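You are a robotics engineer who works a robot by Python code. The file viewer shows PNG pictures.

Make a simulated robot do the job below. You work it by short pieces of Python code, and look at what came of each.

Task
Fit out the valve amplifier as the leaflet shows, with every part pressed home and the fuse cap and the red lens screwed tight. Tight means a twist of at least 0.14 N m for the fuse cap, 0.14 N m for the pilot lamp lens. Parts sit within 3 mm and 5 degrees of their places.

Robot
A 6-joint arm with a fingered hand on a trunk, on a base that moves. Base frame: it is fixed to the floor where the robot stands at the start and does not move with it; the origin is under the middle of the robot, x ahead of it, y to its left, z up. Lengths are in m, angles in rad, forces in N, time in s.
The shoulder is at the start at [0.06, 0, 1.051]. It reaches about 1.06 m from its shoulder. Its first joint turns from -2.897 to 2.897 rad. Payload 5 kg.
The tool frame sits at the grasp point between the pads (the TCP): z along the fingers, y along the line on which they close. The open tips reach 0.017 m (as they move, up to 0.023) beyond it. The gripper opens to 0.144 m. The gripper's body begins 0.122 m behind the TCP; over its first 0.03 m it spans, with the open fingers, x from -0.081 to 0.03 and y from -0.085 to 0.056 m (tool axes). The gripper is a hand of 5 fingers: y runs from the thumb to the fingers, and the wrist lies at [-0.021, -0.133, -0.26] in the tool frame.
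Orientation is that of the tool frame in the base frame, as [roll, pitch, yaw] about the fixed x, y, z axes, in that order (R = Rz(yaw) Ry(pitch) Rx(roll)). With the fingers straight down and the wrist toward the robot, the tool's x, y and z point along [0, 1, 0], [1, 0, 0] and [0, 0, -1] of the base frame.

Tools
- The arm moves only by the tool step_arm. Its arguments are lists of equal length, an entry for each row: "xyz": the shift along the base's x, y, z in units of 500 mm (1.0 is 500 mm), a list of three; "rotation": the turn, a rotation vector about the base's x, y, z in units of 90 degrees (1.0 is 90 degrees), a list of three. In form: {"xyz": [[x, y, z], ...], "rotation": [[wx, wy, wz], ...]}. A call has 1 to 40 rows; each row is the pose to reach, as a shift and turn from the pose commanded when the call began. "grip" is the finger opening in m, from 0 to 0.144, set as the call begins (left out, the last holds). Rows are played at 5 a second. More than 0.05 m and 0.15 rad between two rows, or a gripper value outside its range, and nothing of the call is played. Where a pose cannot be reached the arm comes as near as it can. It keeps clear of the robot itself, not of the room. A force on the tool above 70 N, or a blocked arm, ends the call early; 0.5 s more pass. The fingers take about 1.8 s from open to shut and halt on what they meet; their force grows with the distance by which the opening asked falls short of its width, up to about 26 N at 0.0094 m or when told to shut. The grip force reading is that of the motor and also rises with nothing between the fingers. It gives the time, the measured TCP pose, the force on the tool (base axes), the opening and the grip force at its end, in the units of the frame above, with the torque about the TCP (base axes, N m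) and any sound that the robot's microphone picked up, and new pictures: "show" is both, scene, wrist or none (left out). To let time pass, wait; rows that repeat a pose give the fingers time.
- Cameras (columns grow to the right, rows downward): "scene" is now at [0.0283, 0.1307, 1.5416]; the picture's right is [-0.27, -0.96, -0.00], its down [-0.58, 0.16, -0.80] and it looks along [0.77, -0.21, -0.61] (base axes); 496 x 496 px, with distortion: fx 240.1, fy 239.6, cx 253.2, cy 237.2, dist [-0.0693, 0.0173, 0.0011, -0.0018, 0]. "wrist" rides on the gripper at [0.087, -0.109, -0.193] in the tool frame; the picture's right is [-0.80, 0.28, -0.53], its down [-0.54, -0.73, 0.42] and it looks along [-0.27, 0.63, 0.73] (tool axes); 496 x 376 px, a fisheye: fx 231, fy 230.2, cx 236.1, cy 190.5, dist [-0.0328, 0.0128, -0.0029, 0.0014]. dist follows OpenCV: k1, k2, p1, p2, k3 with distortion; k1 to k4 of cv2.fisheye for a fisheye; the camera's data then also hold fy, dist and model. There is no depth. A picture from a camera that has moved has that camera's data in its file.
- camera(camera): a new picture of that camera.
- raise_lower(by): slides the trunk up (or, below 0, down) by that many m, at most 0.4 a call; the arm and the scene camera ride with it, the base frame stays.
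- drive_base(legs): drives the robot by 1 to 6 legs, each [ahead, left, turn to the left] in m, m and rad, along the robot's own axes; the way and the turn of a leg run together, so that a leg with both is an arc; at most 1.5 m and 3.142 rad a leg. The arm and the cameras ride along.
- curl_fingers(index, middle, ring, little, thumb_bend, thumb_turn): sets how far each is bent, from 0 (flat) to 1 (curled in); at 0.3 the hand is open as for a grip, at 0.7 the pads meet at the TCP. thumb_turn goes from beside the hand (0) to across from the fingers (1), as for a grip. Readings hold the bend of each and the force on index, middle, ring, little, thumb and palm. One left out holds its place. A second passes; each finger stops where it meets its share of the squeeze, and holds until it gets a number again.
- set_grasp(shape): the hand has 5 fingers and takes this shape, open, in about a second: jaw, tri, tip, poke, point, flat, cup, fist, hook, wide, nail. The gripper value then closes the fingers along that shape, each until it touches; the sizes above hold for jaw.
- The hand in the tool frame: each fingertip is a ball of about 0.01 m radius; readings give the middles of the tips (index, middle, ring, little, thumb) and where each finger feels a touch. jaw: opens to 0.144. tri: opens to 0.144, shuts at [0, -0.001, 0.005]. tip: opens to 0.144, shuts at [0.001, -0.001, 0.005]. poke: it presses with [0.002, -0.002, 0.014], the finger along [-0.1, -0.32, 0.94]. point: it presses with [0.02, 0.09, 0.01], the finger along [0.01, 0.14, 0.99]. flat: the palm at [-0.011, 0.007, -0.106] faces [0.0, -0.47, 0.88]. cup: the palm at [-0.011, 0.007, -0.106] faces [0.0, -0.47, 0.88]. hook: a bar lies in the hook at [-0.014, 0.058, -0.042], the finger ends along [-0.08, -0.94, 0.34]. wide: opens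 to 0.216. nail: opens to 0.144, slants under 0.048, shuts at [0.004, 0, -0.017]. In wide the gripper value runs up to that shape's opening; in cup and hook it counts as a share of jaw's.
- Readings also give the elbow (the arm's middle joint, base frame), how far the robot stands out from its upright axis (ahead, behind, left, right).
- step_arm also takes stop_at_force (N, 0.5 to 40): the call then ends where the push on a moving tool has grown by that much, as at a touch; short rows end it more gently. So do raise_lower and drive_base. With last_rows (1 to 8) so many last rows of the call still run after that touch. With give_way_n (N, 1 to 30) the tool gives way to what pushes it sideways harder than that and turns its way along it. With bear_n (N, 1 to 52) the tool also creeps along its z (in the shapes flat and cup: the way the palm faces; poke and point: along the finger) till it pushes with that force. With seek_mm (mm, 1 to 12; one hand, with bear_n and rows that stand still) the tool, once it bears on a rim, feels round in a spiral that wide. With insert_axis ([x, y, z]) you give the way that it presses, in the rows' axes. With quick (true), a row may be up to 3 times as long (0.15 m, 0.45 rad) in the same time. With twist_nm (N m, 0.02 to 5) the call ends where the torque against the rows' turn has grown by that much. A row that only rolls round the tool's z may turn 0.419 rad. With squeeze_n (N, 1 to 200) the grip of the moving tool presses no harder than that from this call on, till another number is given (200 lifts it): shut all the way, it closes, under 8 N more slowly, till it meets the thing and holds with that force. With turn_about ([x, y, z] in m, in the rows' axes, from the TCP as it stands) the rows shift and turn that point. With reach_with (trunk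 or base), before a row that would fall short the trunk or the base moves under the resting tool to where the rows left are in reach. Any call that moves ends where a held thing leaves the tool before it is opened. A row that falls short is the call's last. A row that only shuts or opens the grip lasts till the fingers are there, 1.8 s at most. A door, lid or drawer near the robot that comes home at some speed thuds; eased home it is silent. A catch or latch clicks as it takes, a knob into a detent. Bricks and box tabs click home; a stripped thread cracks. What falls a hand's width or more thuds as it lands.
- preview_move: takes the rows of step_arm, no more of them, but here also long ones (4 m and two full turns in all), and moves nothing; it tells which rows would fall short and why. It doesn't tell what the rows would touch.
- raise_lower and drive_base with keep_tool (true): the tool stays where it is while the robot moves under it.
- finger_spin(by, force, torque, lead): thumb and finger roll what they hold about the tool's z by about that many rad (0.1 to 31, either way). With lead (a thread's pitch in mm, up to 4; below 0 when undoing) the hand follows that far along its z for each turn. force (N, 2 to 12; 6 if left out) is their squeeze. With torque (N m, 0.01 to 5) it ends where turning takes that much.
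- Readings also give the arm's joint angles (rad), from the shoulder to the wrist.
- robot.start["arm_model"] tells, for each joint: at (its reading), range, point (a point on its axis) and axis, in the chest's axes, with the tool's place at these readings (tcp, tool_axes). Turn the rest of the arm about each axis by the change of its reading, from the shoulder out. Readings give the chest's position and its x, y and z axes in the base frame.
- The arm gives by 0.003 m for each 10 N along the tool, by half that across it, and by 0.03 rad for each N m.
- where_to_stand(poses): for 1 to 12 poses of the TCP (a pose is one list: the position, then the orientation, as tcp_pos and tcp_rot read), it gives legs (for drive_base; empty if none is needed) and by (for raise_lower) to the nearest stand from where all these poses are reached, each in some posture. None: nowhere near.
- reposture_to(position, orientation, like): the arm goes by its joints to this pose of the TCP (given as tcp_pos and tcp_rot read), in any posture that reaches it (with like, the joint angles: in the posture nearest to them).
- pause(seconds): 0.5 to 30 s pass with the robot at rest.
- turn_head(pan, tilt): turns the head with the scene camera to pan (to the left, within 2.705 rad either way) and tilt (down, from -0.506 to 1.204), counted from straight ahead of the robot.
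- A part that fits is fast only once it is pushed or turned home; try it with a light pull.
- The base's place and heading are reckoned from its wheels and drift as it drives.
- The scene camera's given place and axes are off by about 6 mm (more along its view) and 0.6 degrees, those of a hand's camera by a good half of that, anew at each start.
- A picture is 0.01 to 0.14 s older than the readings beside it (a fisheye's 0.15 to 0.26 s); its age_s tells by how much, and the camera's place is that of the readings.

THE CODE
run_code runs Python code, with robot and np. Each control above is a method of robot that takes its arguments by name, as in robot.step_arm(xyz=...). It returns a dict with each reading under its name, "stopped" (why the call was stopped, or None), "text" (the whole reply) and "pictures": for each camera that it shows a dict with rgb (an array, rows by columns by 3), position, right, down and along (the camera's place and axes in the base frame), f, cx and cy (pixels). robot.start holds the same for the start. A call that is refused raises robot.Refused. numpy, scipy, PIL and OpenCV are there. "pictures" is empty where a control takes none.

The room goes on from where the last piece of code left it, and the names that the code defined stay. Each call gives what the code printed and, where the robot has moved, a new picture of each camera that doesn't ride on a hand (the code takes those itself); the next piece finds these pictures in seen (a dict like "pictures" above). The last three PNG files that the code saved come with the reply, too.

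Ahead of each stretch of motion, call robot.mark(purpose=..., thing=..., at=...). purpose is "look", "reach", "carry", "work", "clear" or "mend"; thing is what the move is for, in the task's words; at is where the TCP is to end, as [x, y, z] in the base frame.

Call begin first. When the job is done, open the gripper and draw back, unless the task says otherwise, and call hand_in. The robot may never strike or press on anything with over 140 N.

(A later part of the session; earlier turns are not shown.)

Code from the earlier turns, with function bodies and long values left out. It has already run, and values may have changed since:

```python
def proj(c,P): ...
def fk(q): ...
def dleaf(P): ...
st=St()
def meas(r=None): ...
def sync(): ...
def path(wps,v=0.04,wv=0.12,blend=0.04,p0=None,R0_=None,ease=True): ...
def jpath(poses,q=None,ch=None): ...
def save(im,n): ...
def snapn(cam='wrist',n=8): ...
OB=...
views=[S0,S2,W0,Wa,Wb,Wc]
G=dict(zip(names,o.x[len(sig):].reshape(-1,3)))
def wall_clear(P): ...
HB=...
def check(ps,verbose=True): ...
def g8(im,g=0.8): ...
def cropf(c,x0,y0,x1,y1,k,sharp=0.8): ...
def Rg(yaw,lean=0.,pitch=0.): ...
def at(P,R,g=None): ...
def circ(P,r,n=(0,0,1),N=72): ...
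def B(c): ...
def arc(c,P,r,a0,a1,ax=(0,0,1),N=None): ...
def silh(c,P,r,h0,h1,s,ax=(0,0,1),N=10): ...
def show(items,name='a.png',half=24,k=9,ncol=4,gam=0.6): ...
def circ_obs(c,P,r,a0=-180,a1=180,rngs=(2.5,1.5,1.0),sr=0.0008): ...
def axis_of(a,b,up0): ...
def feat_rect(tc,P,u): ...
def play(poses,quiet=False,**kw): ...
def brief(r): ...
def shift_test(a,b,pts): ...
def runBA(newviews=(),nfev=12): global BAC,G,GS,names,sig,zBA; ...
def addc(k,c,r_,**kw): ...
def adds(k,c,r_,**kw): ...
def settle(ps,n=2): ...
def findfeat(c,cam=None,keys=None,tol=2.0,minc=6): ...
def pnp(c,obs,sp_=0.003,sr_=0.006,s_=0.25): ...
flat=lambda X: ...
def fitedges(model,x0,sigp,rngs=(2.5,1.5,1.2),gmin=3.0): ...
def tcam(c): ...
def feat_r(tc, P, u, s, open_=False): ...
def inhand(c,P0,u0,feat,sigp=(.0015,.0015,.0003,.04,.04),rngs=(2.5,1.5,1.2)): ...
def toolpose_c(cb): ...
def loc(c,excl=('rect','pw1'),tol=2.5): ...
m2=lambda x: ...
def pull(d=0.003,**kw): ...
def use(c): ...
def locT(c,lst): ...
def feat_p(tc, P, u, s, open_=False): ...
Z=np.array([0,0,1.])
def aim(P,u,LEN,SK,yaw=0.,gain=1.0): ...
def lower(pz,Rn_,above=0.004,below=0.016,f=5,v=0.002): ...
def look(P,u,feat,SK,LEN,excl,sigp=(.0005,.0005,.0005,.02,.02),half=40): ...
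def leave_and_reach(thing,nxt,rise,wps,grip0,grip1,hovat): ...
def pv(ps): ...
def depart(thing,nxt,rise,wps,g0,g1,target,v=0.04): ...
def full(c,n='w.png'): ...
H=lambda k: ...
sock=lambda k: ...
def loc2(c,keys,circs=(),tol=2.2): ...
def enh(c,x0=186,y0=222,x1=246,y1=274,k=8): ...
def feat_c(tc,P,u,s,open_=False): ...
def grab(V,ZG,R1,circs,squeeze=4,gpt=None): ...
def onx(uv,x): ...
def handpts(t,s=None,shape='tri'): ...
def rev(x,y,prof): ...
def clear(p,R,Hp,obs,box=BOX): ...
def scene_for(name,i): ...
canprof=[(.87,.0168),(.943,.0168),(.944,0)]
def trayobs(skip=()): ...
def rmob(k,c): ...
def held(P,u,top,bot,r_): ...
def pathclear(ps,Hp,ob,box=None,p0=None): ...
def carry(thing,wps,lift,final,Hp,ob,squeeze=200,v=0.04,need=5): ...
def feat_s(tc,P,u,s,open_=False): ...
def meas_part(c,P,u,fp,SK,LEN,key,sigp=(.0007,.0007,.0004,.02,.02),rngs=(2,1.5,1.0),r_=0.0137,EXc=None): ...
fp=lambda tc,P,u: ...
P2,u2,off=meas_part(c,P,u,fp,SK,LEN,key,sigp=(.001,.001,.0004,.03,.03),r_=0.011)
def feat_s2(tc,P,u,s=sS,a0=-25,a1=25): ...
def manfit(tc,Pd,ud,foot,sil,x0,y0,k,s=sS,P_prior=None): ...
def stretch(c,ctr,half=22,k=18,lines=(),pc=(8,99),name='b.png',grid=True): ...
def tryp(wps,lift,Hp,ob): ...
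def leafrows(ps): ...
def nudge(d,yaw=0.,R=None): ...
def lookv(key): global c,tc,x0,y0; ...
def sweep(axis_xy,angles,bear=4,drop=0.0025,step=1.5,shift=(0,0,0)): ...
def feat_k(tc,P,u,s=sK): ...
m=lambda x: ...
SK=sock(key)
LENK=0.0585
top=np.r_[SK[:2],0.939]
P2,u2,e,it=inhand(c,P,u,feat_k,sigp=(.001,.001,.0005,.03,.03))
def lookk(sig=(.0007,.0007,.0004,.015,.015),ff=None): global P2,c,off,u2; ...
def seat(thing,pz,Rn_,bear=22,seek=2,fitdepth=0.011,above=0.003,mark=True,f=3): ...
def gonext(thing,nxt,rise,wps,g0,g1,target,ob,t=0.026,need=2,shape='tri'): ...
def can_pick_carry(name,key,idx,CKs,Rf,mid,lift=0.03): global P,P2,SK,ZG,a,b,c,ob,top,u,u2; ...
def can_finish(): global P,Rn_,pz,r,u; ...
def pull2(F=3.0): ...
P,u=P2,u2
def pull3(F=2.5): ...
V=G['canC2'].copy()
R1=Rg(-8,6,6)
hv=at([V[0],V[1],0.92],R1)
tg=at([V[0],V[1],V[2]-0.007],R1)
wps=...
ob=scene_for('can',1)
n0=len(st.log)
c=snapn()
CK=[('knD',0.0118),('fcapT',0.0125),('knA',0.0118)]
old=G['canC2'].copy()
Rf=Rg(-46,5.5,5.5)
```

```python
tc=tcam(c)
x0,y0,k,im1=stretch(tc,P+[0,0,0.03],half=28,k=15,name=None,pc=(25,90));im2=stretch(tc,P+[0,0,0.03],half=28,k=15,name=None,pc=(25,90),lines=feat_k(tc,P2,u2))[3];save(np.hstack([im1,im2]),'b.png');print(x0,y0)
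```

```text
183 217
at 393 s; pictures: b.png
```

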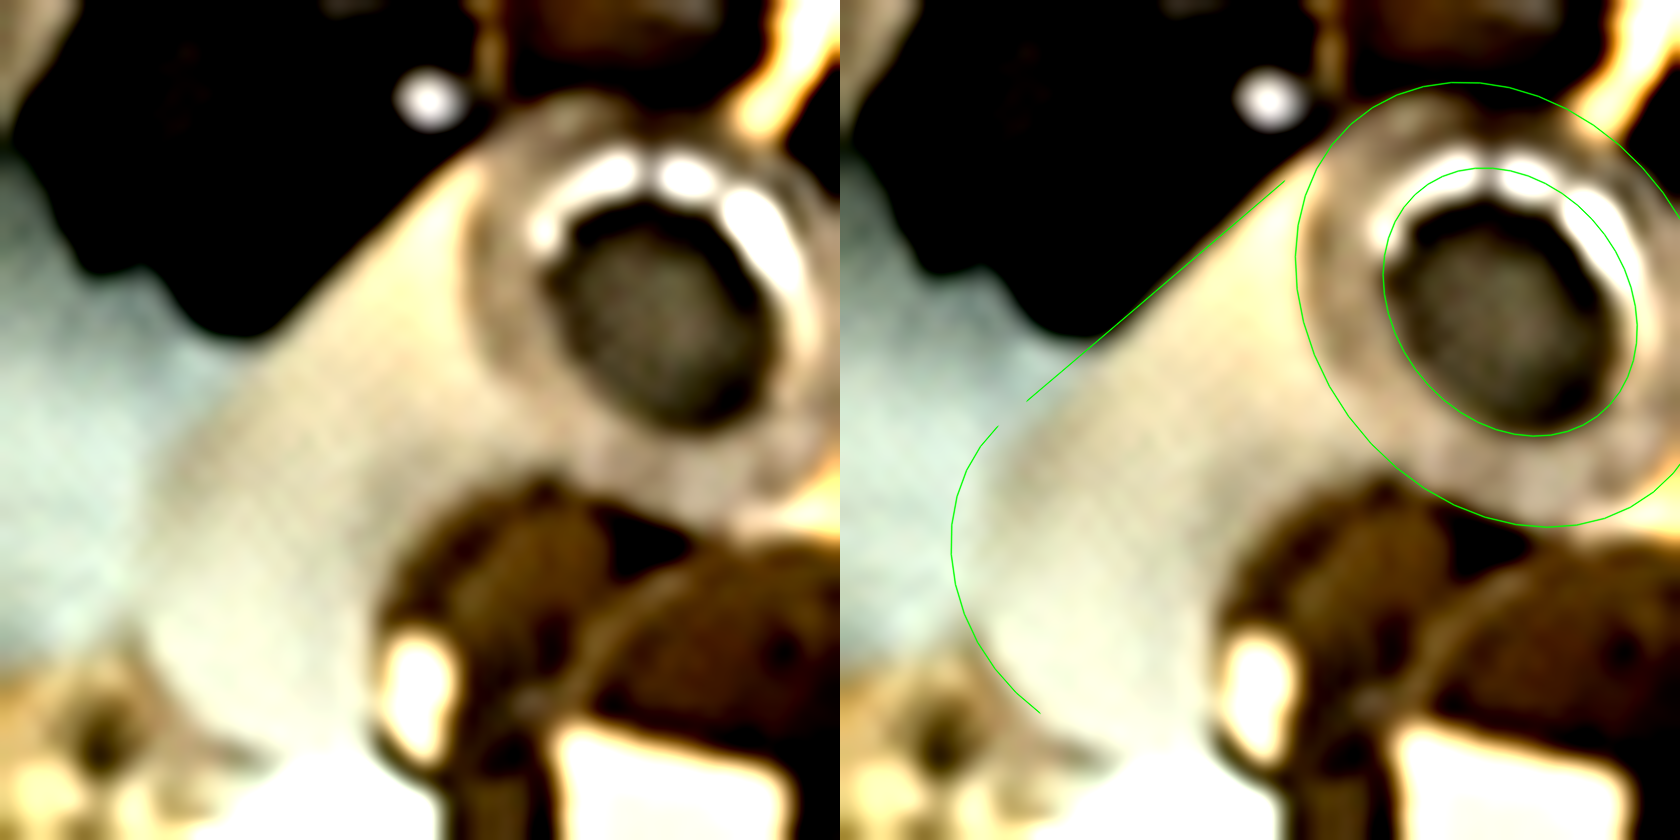

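```python
Pm,um=manfit(tc,P2,u2,[(155,480),(132,570),(142,640),(190,715),(250,750)],[(200,410),(330,280)],x0,y0,15,s=[0.007,0.0161,0.0585])
print(Pm,um,((top-(st.p+st.R@(Pm-LENK*um)))*1e3).round(1),st.R@um)
P2,u2=Pm,um
P,u=P2,u2
pz,Rn_=aim(P,u,LENK,SK,gain=0.8);print(pz,clear(pz-[0,0,0.012],Rn_,handpts(0.022,0.023),ob))
robot.mark(purpose='carry',thing='shield can',at=list(map(float,pz-[0,0,0.012])))
ps=settle(path([(pz+[0,0,0.055],Rn_),(pz+[0,0,0.003],Rn_)],v=0.005,wv=0.03,blend=0.003,ease=False),2)
r=play(ps,stop_at_force=3);lookk()
```

```text
[ 0.55  0.39 -0.05 -0.33 -0.04  0.4   0.73  0.12 -0.28]
[0.0025 0.0005 0.0052] [ 0.0896  0.0794 -0.9928] [-2.5  0.8 -6.9] [-0.0176  0.0107  0.9998]
[ 0.8852 -0.4036  0.9486] (np.float64(0.004692184487561982), 'trR')
stopped: None | time_s=395.9 tcp_pos=[0.8853, -0.4021, 0.9519] tcp_rot=[3.058, -0.089, 0.771] force=[-0.1, -0.8, -0.5] mean force=[0.06, -0.15, -0.27] wrist_torque=[0.01, 0.03, -0.05] width=0.0228 gripper_force=26.0 finger forces=[12.8, 15.2, 0.0, 0.1, 24.1, 0.0]
    touch : [[0.0102, 0.0147, 0.0042], [-0.0081, 0.013, 0.0051], None, None, [-0.0006, -0.0161, 0.0046]]
loc 40 res 0.11 [ 0.0003  0.0002 -0.0011  0.0007 -0.0005  0.0001]
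[0.0022 0.0004 0.0053] [ 0.0951  0.0683 -0.9931] [ 0.8853 -0.4021  0.9519] [ 0.8858 -0.4018  0.9511]
off [-0.5 -1.  -2.4] [-0.007   0.0134  0.9999]
at 396 s; pictures: scene, a.png
```

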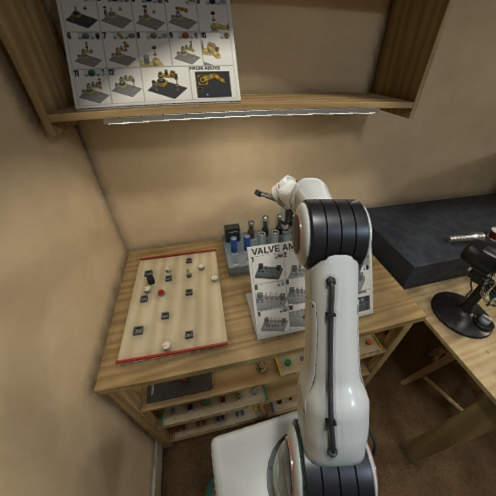

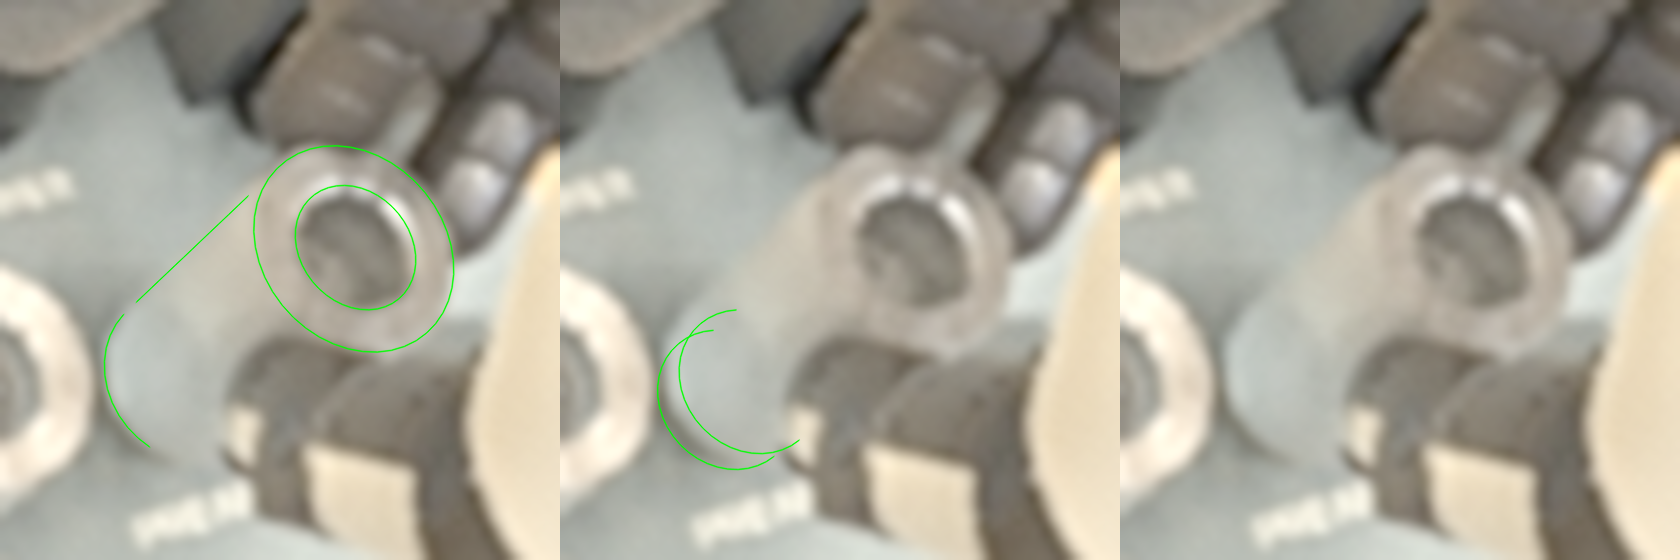

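```python
P,u=P2,u2;pz=st.p+off*[0.8,0.7,1];Rn_=st.R.copy()
robot.mark(purpose='work',thing='shield can',at=list(map(float,pz-[0,0,0.012])))
r=lower(pz,Rn_,above=0.001,below=0.022,f=10,v=0.002);sync()
if r.get('heard')=='snap': ok=pull3(2.0)
lookk();full(c)
```

```text
stopped: stopped in row 13: the force on the tool changed by as much as was asked; the commanded pose now lies on the row's line, as far along as the tool got | time_s=399.1 tcp_pos=[0.8846, -0.404, 0.9351] tcp_rot=[3.057, -0.092, 0.77] force=[0.0, -0.5, 2.2] wrist_torque=[0.04, -0.03, -0.03] width=0.023 gripper_force=26.3 finger forces=[14.1, 15.6, 0.0, 0.0, 25.0, 0.1]
    touch : [[0.0102, 0.0149, 0.0051], [-0.0083, 0.0134, 0.0048], None, None, [0.0002, -0.0156, 0.0036]]
    heard : snap
depth mm 13.6 side [-0.7 -1.5]
pull False from 2.2 rose 2.0 [-0.3, -0.6, 1.9] pop stopped in row 7: the force on the tool changed by as much as was asked; the commanded pose now lies on the row's line, as far along as the tool got
loc 41 res 0.1 [-0.0003  0.0008 -0.001   0.0009  0.0001  0.0001]
[0.002  0.0006 0.0054] [ 0.0915  0.0595 -0.994 ] [ 0.8861 -0.4047  0.9371] [ 0.8854 -0.4034  0.9367]
off [-0.8  1.1 12.1] [-0.0175  0.0165  0.9997]
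at 401 s; pictures: scene, a.png, w.png
```

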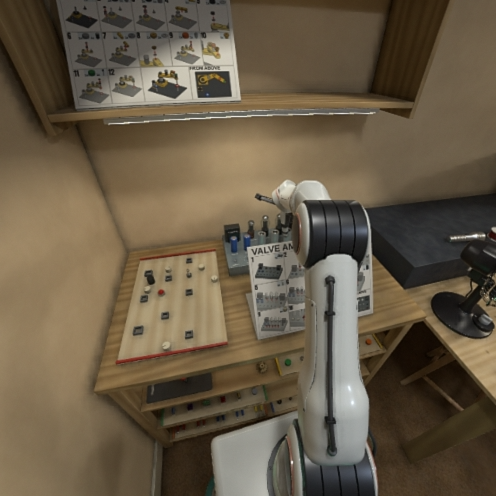

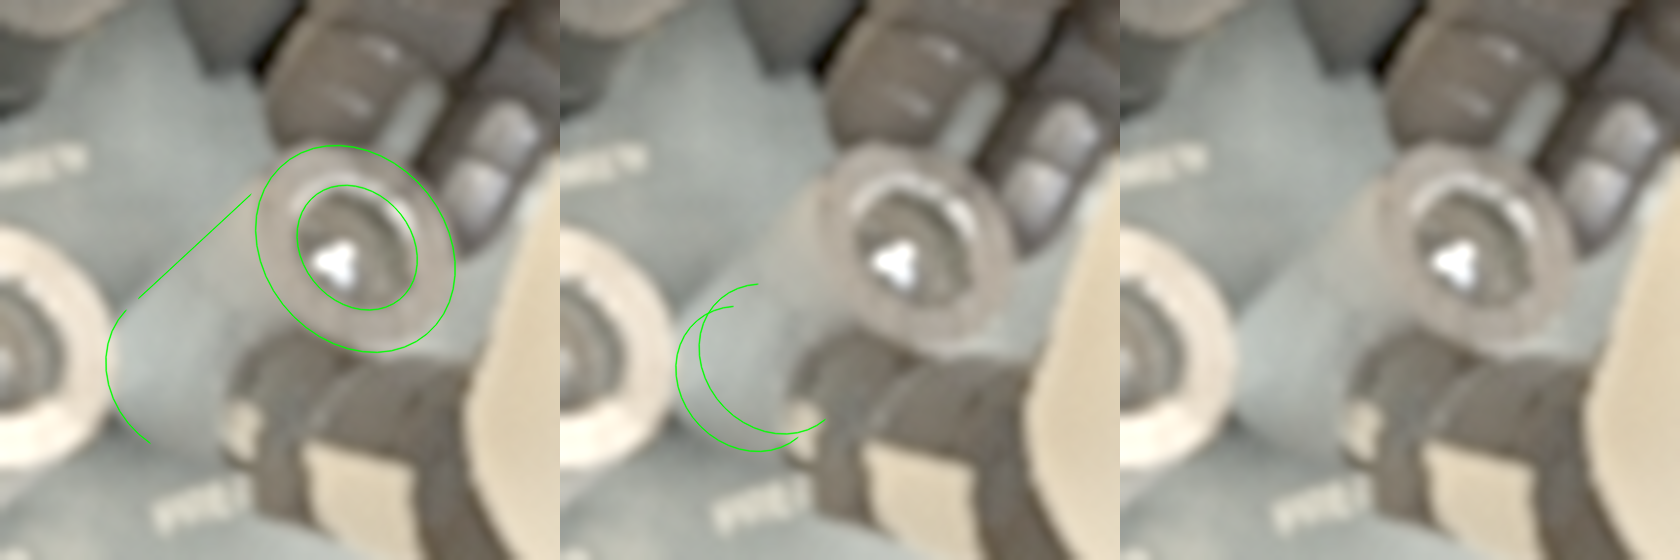

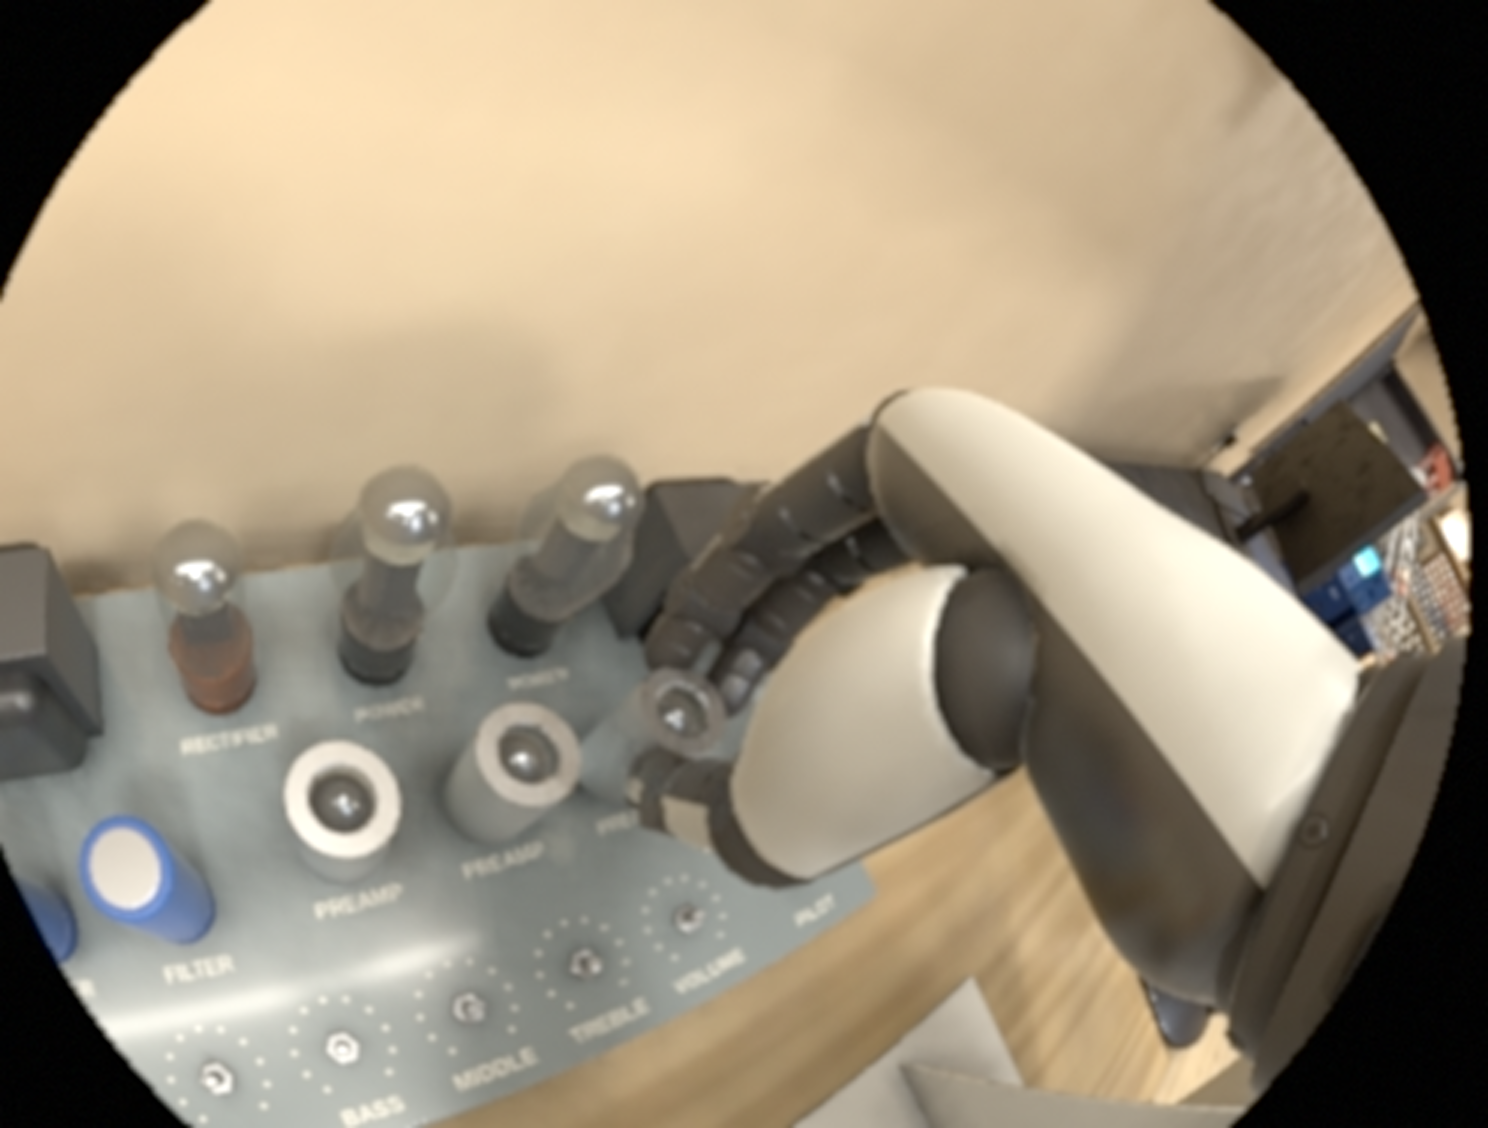

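```python
robot.mark(purpose='mend',thing='shield can',at=list(map(float,pz-[0,0,0.012])))
sync();r=play(settle(path([(st.p+[0,0,0.013],st.R)],v=0.005,ease=False),2));lookk()
assert np.linalg.norm(off[:2])<0.003
P,u=P2,u2;pz=st.p+off*[0.6,0.6,1];Rn_=st.R.copy()
r=lower(pz,Rn_,above=-0.001,below=0.028,f=16,v=0.002);sync()
print(r.get('heard'));lookk()
```

```text
stopped: None | time_s=402.1 tcp_pos=[0.8845, -0.4028, 0.9499] tcp_rot=[3.058, -0.091, 0.77] force=[0.9, -0.4, -0.1] mean force=[-0.2, 0.44, 0.0] wrist_torque=[-0.04, -0.02, 0.0] width=0.0228 gripper_force=25.4 finger forces=[14.4, 12.8, 0.0, 0.0, 24.7, 0.0]
    touch : [[0.0103, 0.0146, 0.004], [-0.0084, 0.0143, 0.0053], None, None, [0.0008, -0.0161, 0.0051]]
loc 40 res 0.11 [ 0.0006  0.0003 -0.0011  0.0009 -0.0009 -0.0002]
[0.0021 0.0008 0.0056] [ 0.0848  0.0682 -0.9941] [ 0.8845 -0.4028  0.9499] [ 0.8855 -0.4025  0.9489]
off [-1.  -0.3  0.1] [-0.0155  0.0057  0.9999]
stopped: stopped in row 15: the force on the tool changed by as much as was asked; the commanded pose now lies on the row's line, as far along as the tool got | time_s=405.6 tcp_pos=[0.8846, -0.4052, 0.9368] tcp_rot=[3.053, -0.093, 0.772] force=[-1.1, 0.1, 2.7] wrist_torque=[0.03, 0.04, -0.02] width=0.023 gripper_force=26.5 finger forces=[14.9, 13.8, 0.0, 0.0, 26.0, 0.0]
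    touch : [[0.0096, 0.0163, 0.0036], [-0.0081, 0.0144, 0.0054], None, None, [0.0009, -0.0165, 0.005]]
    heard : snap
depth mm 12.2 side [-0.3 -2.5]
snap
loc 39 res 0.12 [ 0.0005  0.0004 -0.0009  0.0004 -0.0008 -0.0001]
[0.0018 0.001  0.0058] [ 0.0879  0.056  -0.9946] [ 0.8846 -0.4052  0.9368] [ 0.8855 -0.4039  0.9357]
off [-1.6  2.1 13.5] [-0.026   0.0181  0.9995]
at 406 s; pictures: scene, a.png
```

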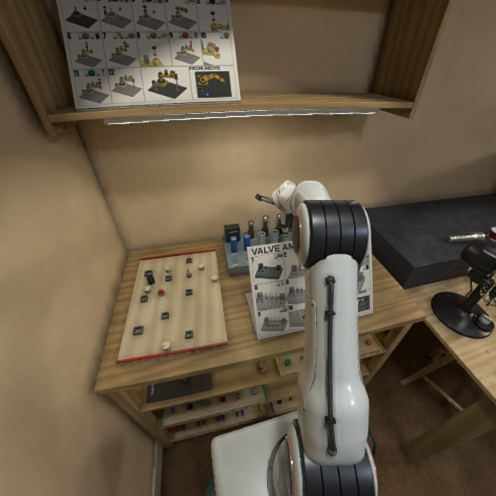

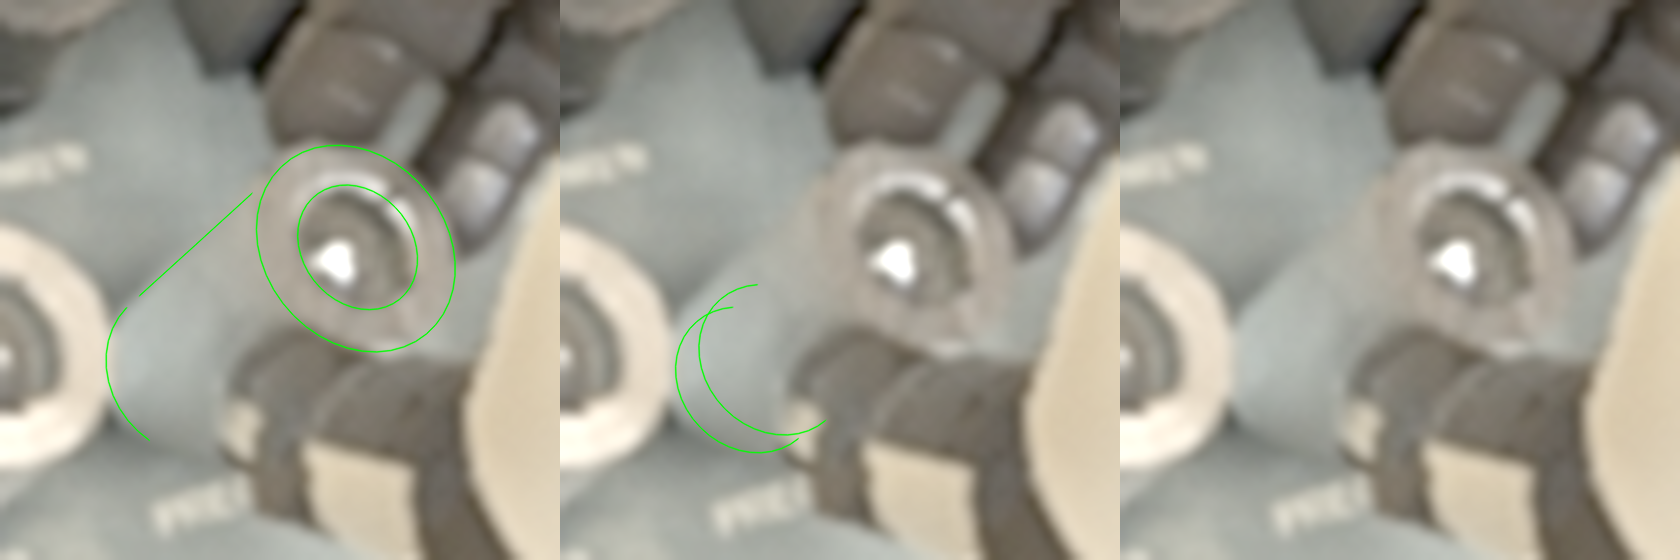

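```python
def pull4(F=1.8,first=0.0015,step=0.0008,nmax=7):
    z0=meas()[0][2];ok=False
    for i in range(nmax):
        r=play([(st.p+[0,0,first if i==0 else step],st.R)]*3,quiet=True);rose=r['tcp_pos'][2]-z0
        print(' pull',round(rose*1e3,1),r['mean force'],r['force'],r.get('heard'))
        if r.get('heard') or rose>0.003: break
        if (r['mean force'][2]+r['force'][2])/2<-F: ok=True;break
    sync();return ok
robot.mark(purpose='work',thing='shield can',at=list(map(float,st.p)))
sync();ok=pull4();print(ok)
```

```text
pull 0.1 [1.93, -3.18, 0.56] [2.7, -3.8, 1.1] None
 pull 0.2 [3.36, -3.96, -0.72] [3.9, -4.4, -1.8] None
 pull 0.3 [2.03, -3.53, -2.44] [2.5, -3.7, -1.9] None
True
at 408 s; pictures: scene
```

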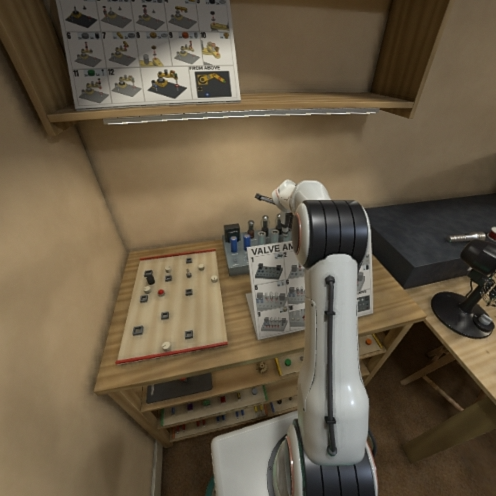

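```python
def stat(p,R):
    ps=path([(p,R)],v=0.04);Q,E=jpath(ps);q=Q[-1];ch=np.array(st.r['chest position']);pts=fk(q)[2]+ch;fa=np.array([pts[4]+(pts[5]-pts[4])*t for t in np.linspace(0,1,8)])
    H_=np.r_[p+HB[:,:3]@R.T,fa];rad=np.r_[HB[:,3],np.full(8,.06)]
    return round((dleaf(H_)-rad).min()*1e3),round((wall_clear(H_)-rad).min()*1e3),round(E[-1]*1e3,1),q[4:].round(2)
obA=scene_for('can',3);obA['pre3']=rev(*sock('pre3')[:2],canprof);print(list(obA))
for nm,p_ in(('holder',[0.866,-0.4687,0.91]),('pilot',[0.812,-0.464,0.889]),('gain',[0.828,-0.21,0.892]),('bass',[0.826,-0.258,0.892]),('vol',[0.821,-0.402,0.892])):
    for yaw in(-90,-70,-50,-30,-10,10):
        R_=Rg(yaw,0,0);d,k_=clear(np.array(p_),R_,handpts(0.024,0.025,'tip'),obA);print(nm,yaw,stat(np.array(p_),R_),round(d*1e3),k_)
```

```text
['rect', 'pw1', 'pw2', 'c1', 'c2', 'pre1', 'pre2', 'pre3']
holder -90 (74, 52, np.float64(0.0), array([-1.09,  1.45,  1.13])) 0 pre3
holder -70 (75, 99, np.float64(0.0), array([-0.95,  1.07,  1.  ])) 14 pre3
holder -50 (67, 110, np.float64(0.0), array([-0.73,  0.76,  0.69])) 8 trR
holder -30 (60, 103, np.float64(0.0), array([-0.3 ,  0.58,  0.08])) 0 trR
holder -10 (56, 103, np.float64(0.0), array([ 0.17,  0.65, -0.7 ])) -3 trR
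holder 10 (56, 102, np.float64(0.0), array([ 0.34,  0.92, -1.27])) 0 trR
pilot -90 (60, 107, np.float64(0.0), array([-1.08,  1.27,  1.3 ])) 44 pre3
pilot -70 (47, 154, np.float64(0.0), array([-0.99,  0.92,  1.15])) 61 pre3
pilot -50 (29, 164, np.float64(0.0), array([-0.79,  0.61,  0.83])) 58 trR
pilot -30 (13, 158, np.float64(0.0), array([-0.26,  0.43,  0.1 ])) 49 trR
pilot -10 (9, 157, np.float64(0.0), array([ 0.33,  0.53, -0.83])) 34 pre3
pilot 10 (14, 157, np.float64(0.0), array([ 0.47,  0.81, -1.4 ])) 20 pre3
gain -90 (82, 102, np.float64(0.0), array([-1.13,  1.57,  1.48])) 29 c1
gain -70 (68, 149, np.float64(0.0), array([-1.09,  1.22,  1.4 ])) 15 c2
gain -50 (44, 160, np.float64(0.0), array([-1.03,  0.89,  1.25])) -1 c2
gain -30 (20, 154, np.float64(0.0), array([-0.85,  0.57,  0.94])) -13 c2
gain -10 (15, 153, np.float64(0.0), array([-0.29,  0.37,  0.18])) -13 c2
gain 10 (21, 153, np.float64(0.0), array([ 0.4 ,  0.46, -0.87])) -6 c2
bass -90 (69, 102, np.float64(0.0), array([-1.12,  1.5 ,  1.46])) 28 pre1
bass -70 (54, 149, np.float64(0.0), array([-1.08,  1.16,  1.37])) 11 pre1
bass -50 (36, 160, np.float64(0.0), array([-1.  ,  0.82,  1.2 ])) -4 pre1
bass -30 (20, 153, np.float64(0.0), array([-0.78,  0.52,  0.83])) -10 pre1
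bass -10 (15, 152, np.float64(0.0), array([-0.12,  0.36, -0.05])) 2 pre1
bass 10 (21, 152, np.float64(0.0), array([ 0.46,  0.52, -1.02])) -6 c2
vol -90 (65, 100, np.float64(0.0), array([-1.09,  1.34,  1.35])) 37 pre2
vol -70 (52, 147, np.float64(0.0), array([-1.02,  0.99,  1.22])) 27 pre3
vol -50 (36, 158, np.float64(0.0), array([-0.87,  0.67,  0.96])) 10 pre3
vol -30 (20, 151, np.float64(0.0), array([-0.43,  0.44,  0.35])) -6 pre3
vol -10 (15, 151, np.float64(0.0), array([ 0.25,  0.46, -0.65])) -13 pre3
vol 10 (21, 151, np.float64(0.0), array([ 0.49,  0.72, -1.31])) -4 pre3
at 408 s; pictures: none, as the robot has not moved
```

```python
sync();n0=len(st.log)
p_=st.p.copy();R_=st.R.copy();pc_=np.array([0.865,-0.385,1.0]);Rc_=Rg(-52,3,3)
ps=[(p_,R_)]*2+path([(p_+[0,0,0.03],R_),(pc_,Rc_)],v=0.03,blend=0.012)
print(pathclear(ps,handpts(0.0265,0.027),scene_for('can',2)));assert check(ps)
robot.mark(purpose='clear',thing='shield can',at=list(map(float,pc_)))
r=play(ps,grip=0.034)
V=G['fuseT'].copy();R1=Rg(-66,0,0);hv=(np.array([V[0],V[1],0.89]),R1)
robot.mark(purpose='reach',thing='fuse',at=[float(V[0]),float(V[1]),0.863])
r=robot.set_grasp(shape='tip');st.r=r;print(r['fingertips'],r['width'])
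ps=settle(path([(np.array([0.815,-0.27,1.0]),Rg(-60,1,1)),(np.array([0.82,-0.05,0.97]),R1),(hv[0]+[0,0,0.025],R1),hv],v=0.04,blend=0.02),2)
ob=dict(obA);ob.update(trayobs());print(pathclear(ps[:7],handpts(0.08,0.08,'tip'),ob),pathclear(ps,handpts(0.025,0.025,'tip'),ob));assert check(ps)
r=play(ps,grip=0.022);print(r['fingertips'],[L.get('heard') for L in st.log[n0:]])
c=snapn(n=16);full(c)
```

```text
(np.float64(8.8), 'trR', 0)
n=7 leaf 0.073 wall 0.093 shelf 0.090 ikerr 0.0000 dqmax 0.10 qend [ 0.2   0.5   0.    1.39 -0.83  0.88  0.84] ['every row is in reach']
stopped: None | time_s=411.3 tcp_pos=[0.8661, -0.3826, 1.0019] tcp_rot=[3.086, -0.058, 0.666] force=[0.3, -0.3, 0.7] wrist_torque=[-0.02, 0.02, -0.06] width=0.0335 gripper_force=0.0 finger forces=[0.1, 0.1, 0.1, 0.1, 0.0, 0.1]
[[0.0032, 0.0808, 0.0037], [-0.0131, -0.0063, -0.0652], [-0.0354, -0.0103, -0.079], [-0.0512, -0.0121, -0.0879], [-0.0004, -0.0819, 0.0036]] 0.1313
(np.float64(30.1), 'c2', 6) (np.float64(19.5), 'fuse', 13)
n=16 leaf 0.098 wall 0.103 shelf 0.090 ikerr 0.0000 dqmax 0.09 qend [-0.48  0.82  0.    1.13 -1.13  1.56  1.4 ] ['every row is in reach']
stopped: None | time_s=416.2 tcp_pos=[0.8305, 0.0346, 0.8908] tcp_rot=[3.138, -0.006, 0.42] force=[-0.2, -0.4, 0.4] mean force=[0.09, -0.08, -0.24] wrist_torque=[0.02, -0.01, -0.03] width=0.021 gripper_force=0.2 finger forces=[0.0, 0.0, 0.0, 0.1, 0.1, 0.0]
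[[0.0008, 0.0203, 0.0061], [-0.012, -0.0052, -0.0675], [-0.0353, -0.0103, -0.0784], [-0.0507, -0.011, -0.0874], [0.0003, -0.0227, 0.0045]] [None, None]
at 416 s; pictures: scene, w.png
```

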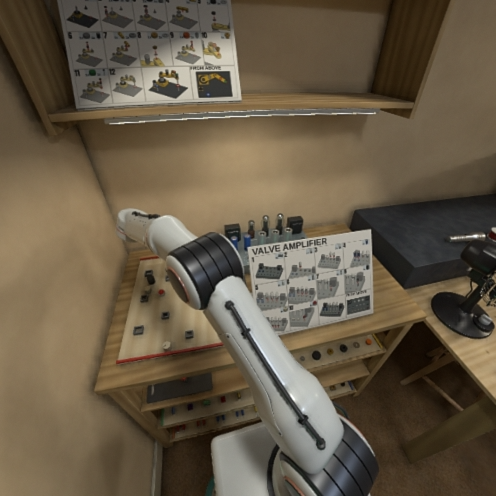

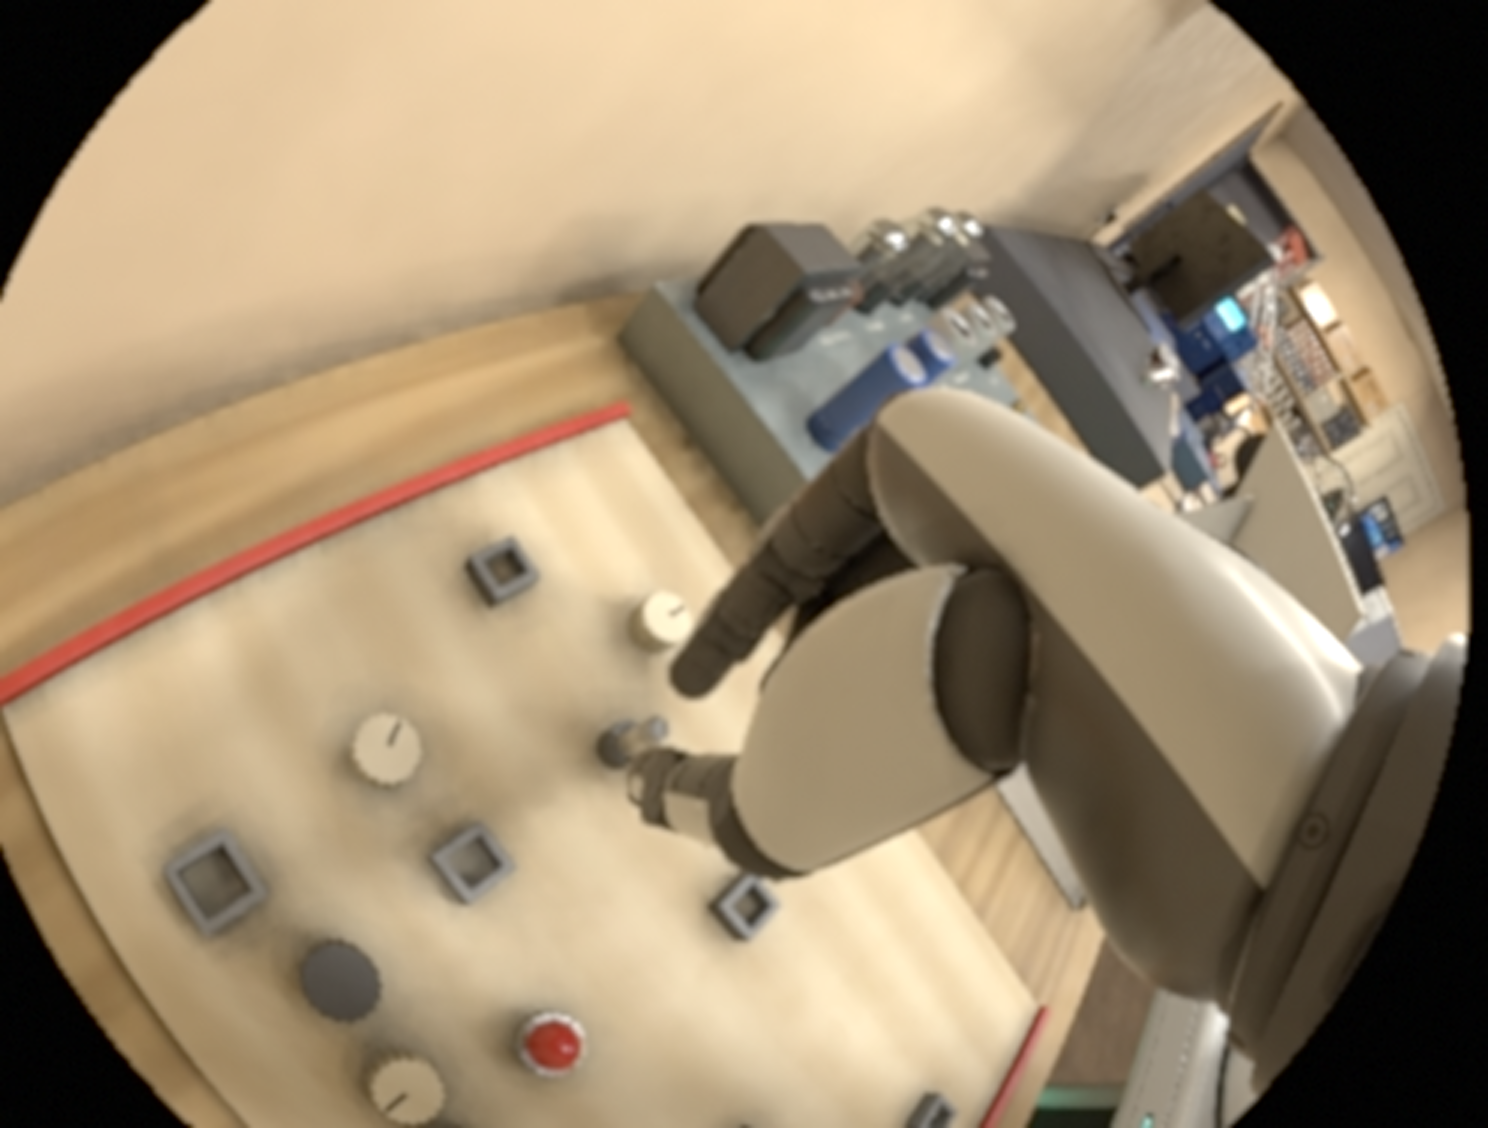

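```python
cF=c;cb=locT(c,[('knE',0.0118),('fcapT',0.0127),('knD',0.0118)])
x0,y0,k,im1=stretch(cb,G['fuse']+[0,0,0.014],half=20,k=18,name=None,pc=(2,99));im2=stretch(cb,G['fuse']+[0,0,0.014],half=20,k=18,name=None,pc=(2,99),lines=[circ(G['fuseT'],0.004),circ(G['fuse'],0.01)])[3]
save(np.hstack([im1,im2]),'a.png');print(x0,y0,G['fuseT'],G['fuse'],GS['fuseT'],len(OB['fuseT']))
show([(cb,G['lensR'],[circ(G['lensR'],0.012)]),(cb,G['fcapT'],[]),(cb,G['knE'],[])],half=20,k=12,name='b.png')
s=snapn('scene',24);save(g8(cropf(s,243,225,378,342,11,1.2),1.0),'c.png')
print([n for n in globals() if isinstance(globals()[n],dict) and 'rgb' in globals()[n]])
```

```text
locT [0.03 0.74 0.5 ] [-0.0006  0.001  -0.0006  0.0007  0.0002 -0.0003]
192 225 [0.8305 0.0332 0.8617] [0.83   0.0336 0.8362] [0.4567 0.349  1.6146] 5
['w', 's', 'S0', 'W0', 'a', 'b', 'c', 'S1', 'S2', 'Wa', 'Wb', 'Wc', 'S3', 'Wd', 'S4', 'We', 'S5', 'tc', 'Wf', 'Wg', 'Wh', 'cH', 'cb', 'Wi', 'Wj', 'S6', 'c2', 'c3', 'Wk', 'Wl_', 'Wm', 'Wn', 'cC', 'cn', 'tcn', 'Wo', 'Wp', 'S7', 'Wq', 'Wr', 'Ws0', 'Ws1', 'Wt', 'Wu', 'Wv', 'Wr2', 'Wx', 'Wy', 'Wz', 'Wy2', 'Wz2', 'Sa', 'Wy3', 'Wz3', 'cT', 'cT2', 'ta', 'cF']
at 416 s; pictures: a.png, b.png, c.png
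```

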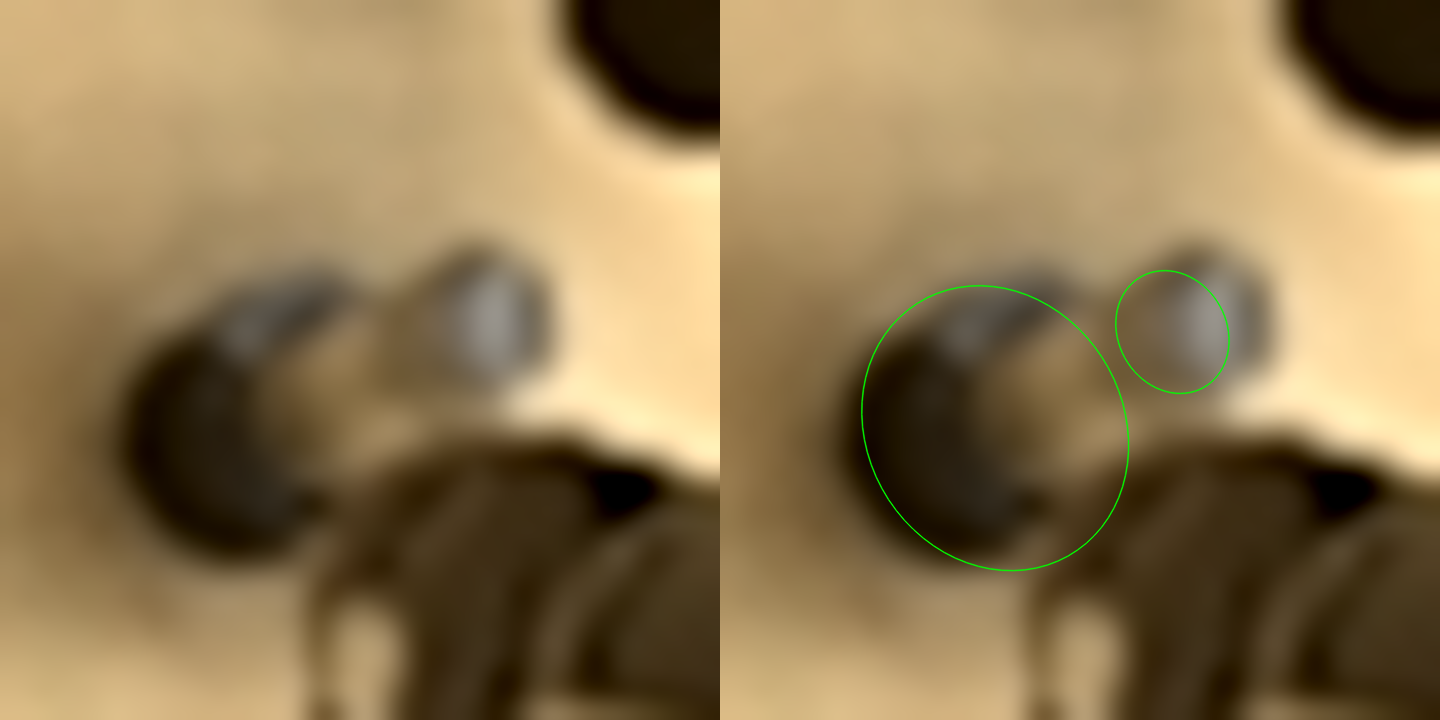

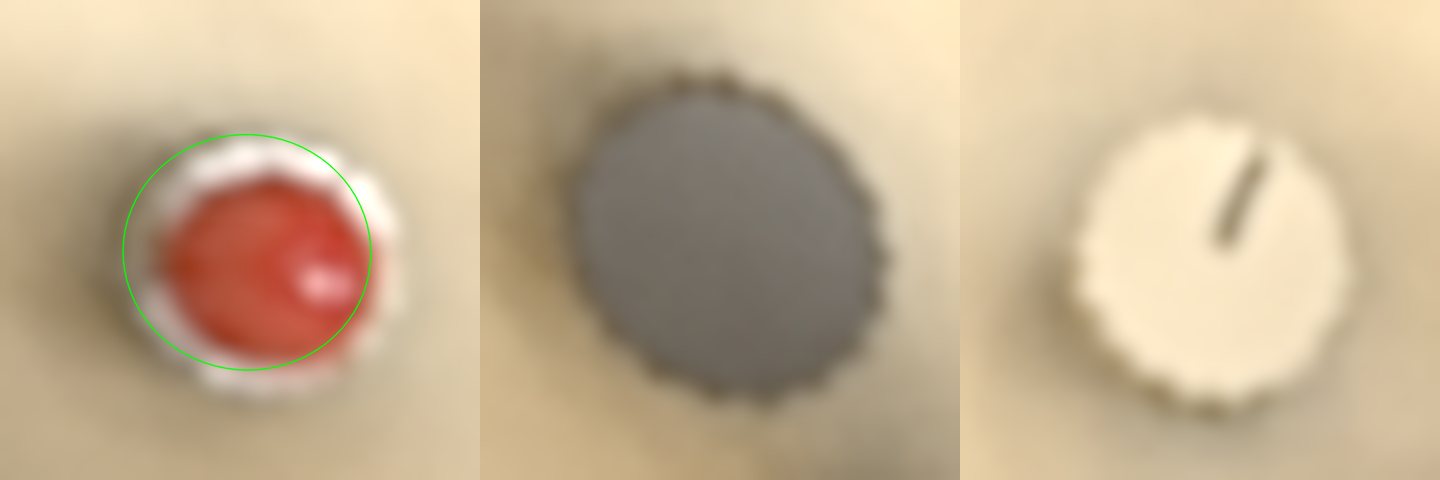

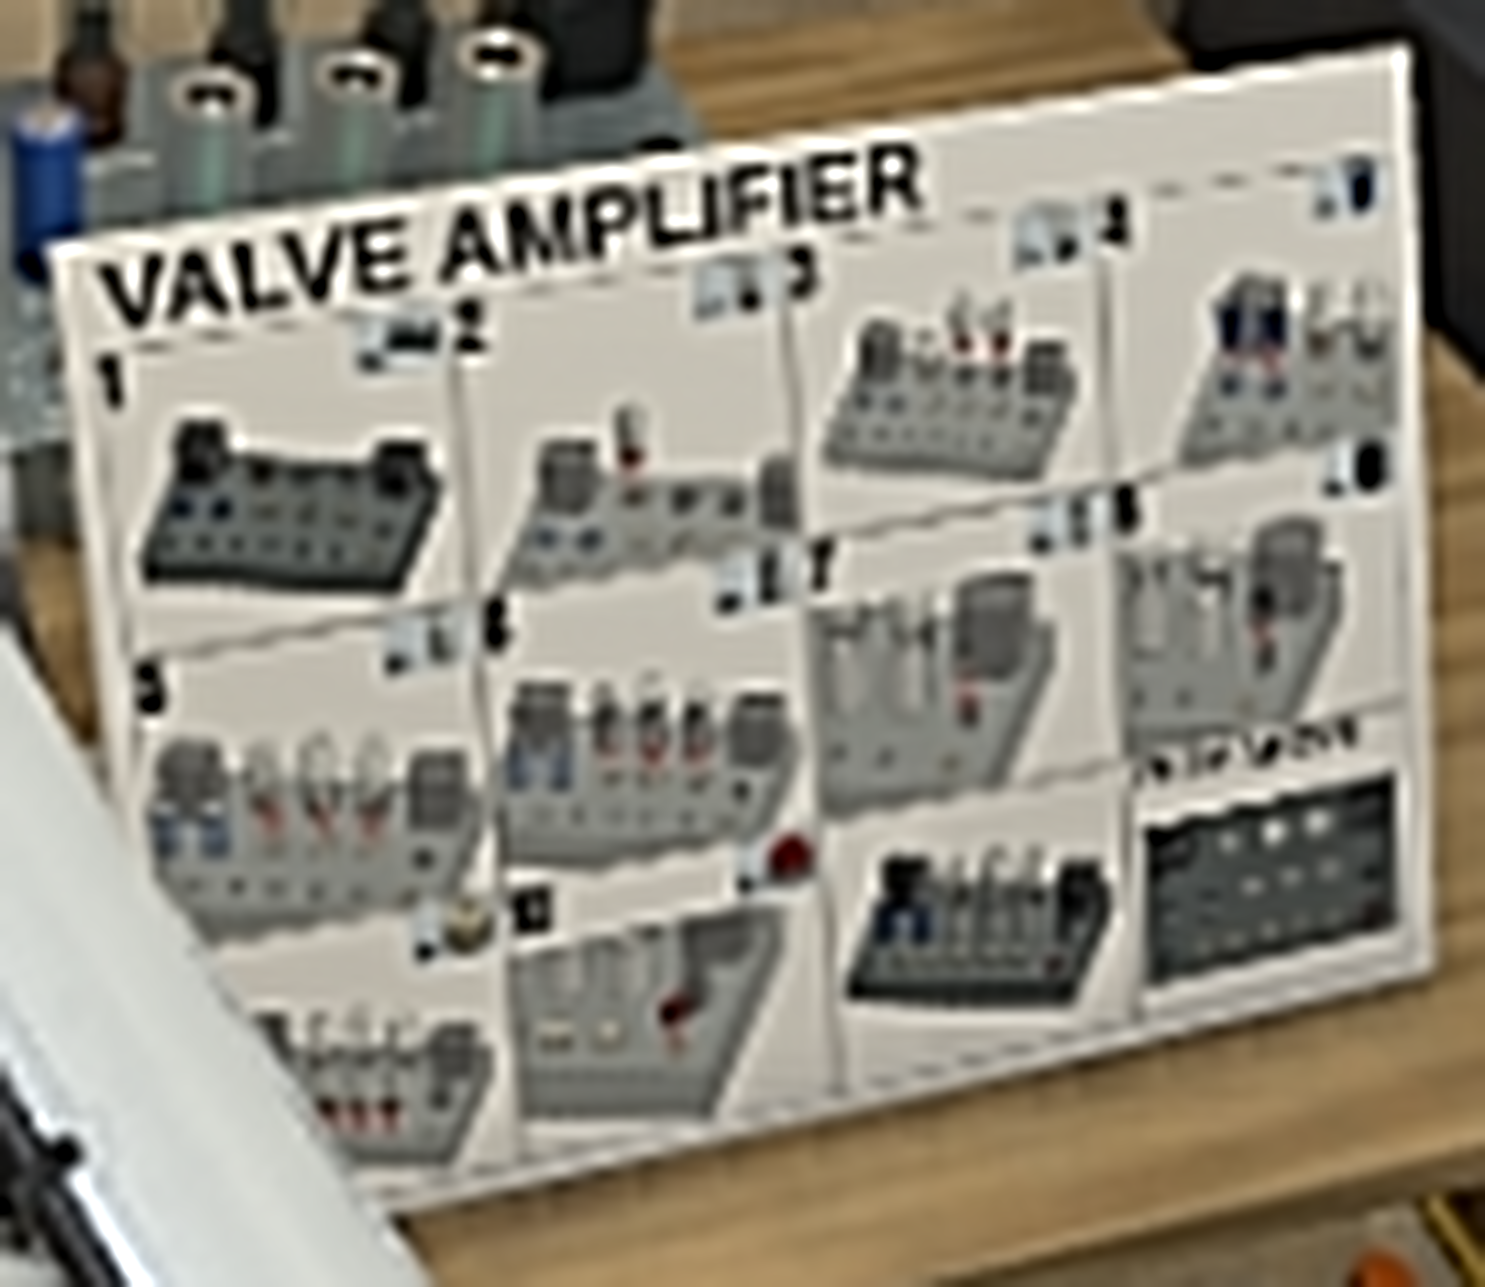

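```python
items=[]
for k_,r_ in(('knE',0.0118),('fcapT',0.0127),('knD',0.0118)): addc(k_,cF,r_)
runBA([cF])
vs=[v for v in views if v['cam']=='wrist']
cand=[]
for v in vs:
    cb_=B(v);uv=proj(cb_,G['fuseT'])[0];d=np.linalg.norm(cb_['position']-G['fuseT'])
    if 20<uv[0]<476 and 20<uv[1]<356 and d<0.42: cand.append((d,v))
cand.sort(key=lambda a:a[0]);print([round(d,3) for d,_ in cand])
def fuse_m(cb_,x): 
    T=np.array(x[:3]);return [arc(cb_,T,x[3],80,280),silh(cb_,T,x[3],-0.007,0,-1,Z,4),silh(cb_,T,x[3],-0.007,0,1,Z,4)]
xf=[0.8305,0.0333,0.865,0.0043]
show([(B(v),G['fuse']+[0,0,0.016],fuse_m(B(v),xf)) for d,v in cand[:15]],half=18,k=9,ncol=5)
```

```text
hand-eye [-0.0034  0.0039 -0.0003  0.0078 -0.0043  0.005 ] +- [0.0003 0.0003 0.0013 0.0009 0.0008 0.0008] rms 0.9
[np.float64(0.257), np.float64(0.261), np.float64(0.293), np.float64(0.325), np.float64(0.34), np.float64(0.347), np.float64(0.373), np.float64(0.373), np.float64(0.387), np.float64(0.413), np.float64(0.414), np.float64(0.419)]
at 416 s; pictures: a.png
```

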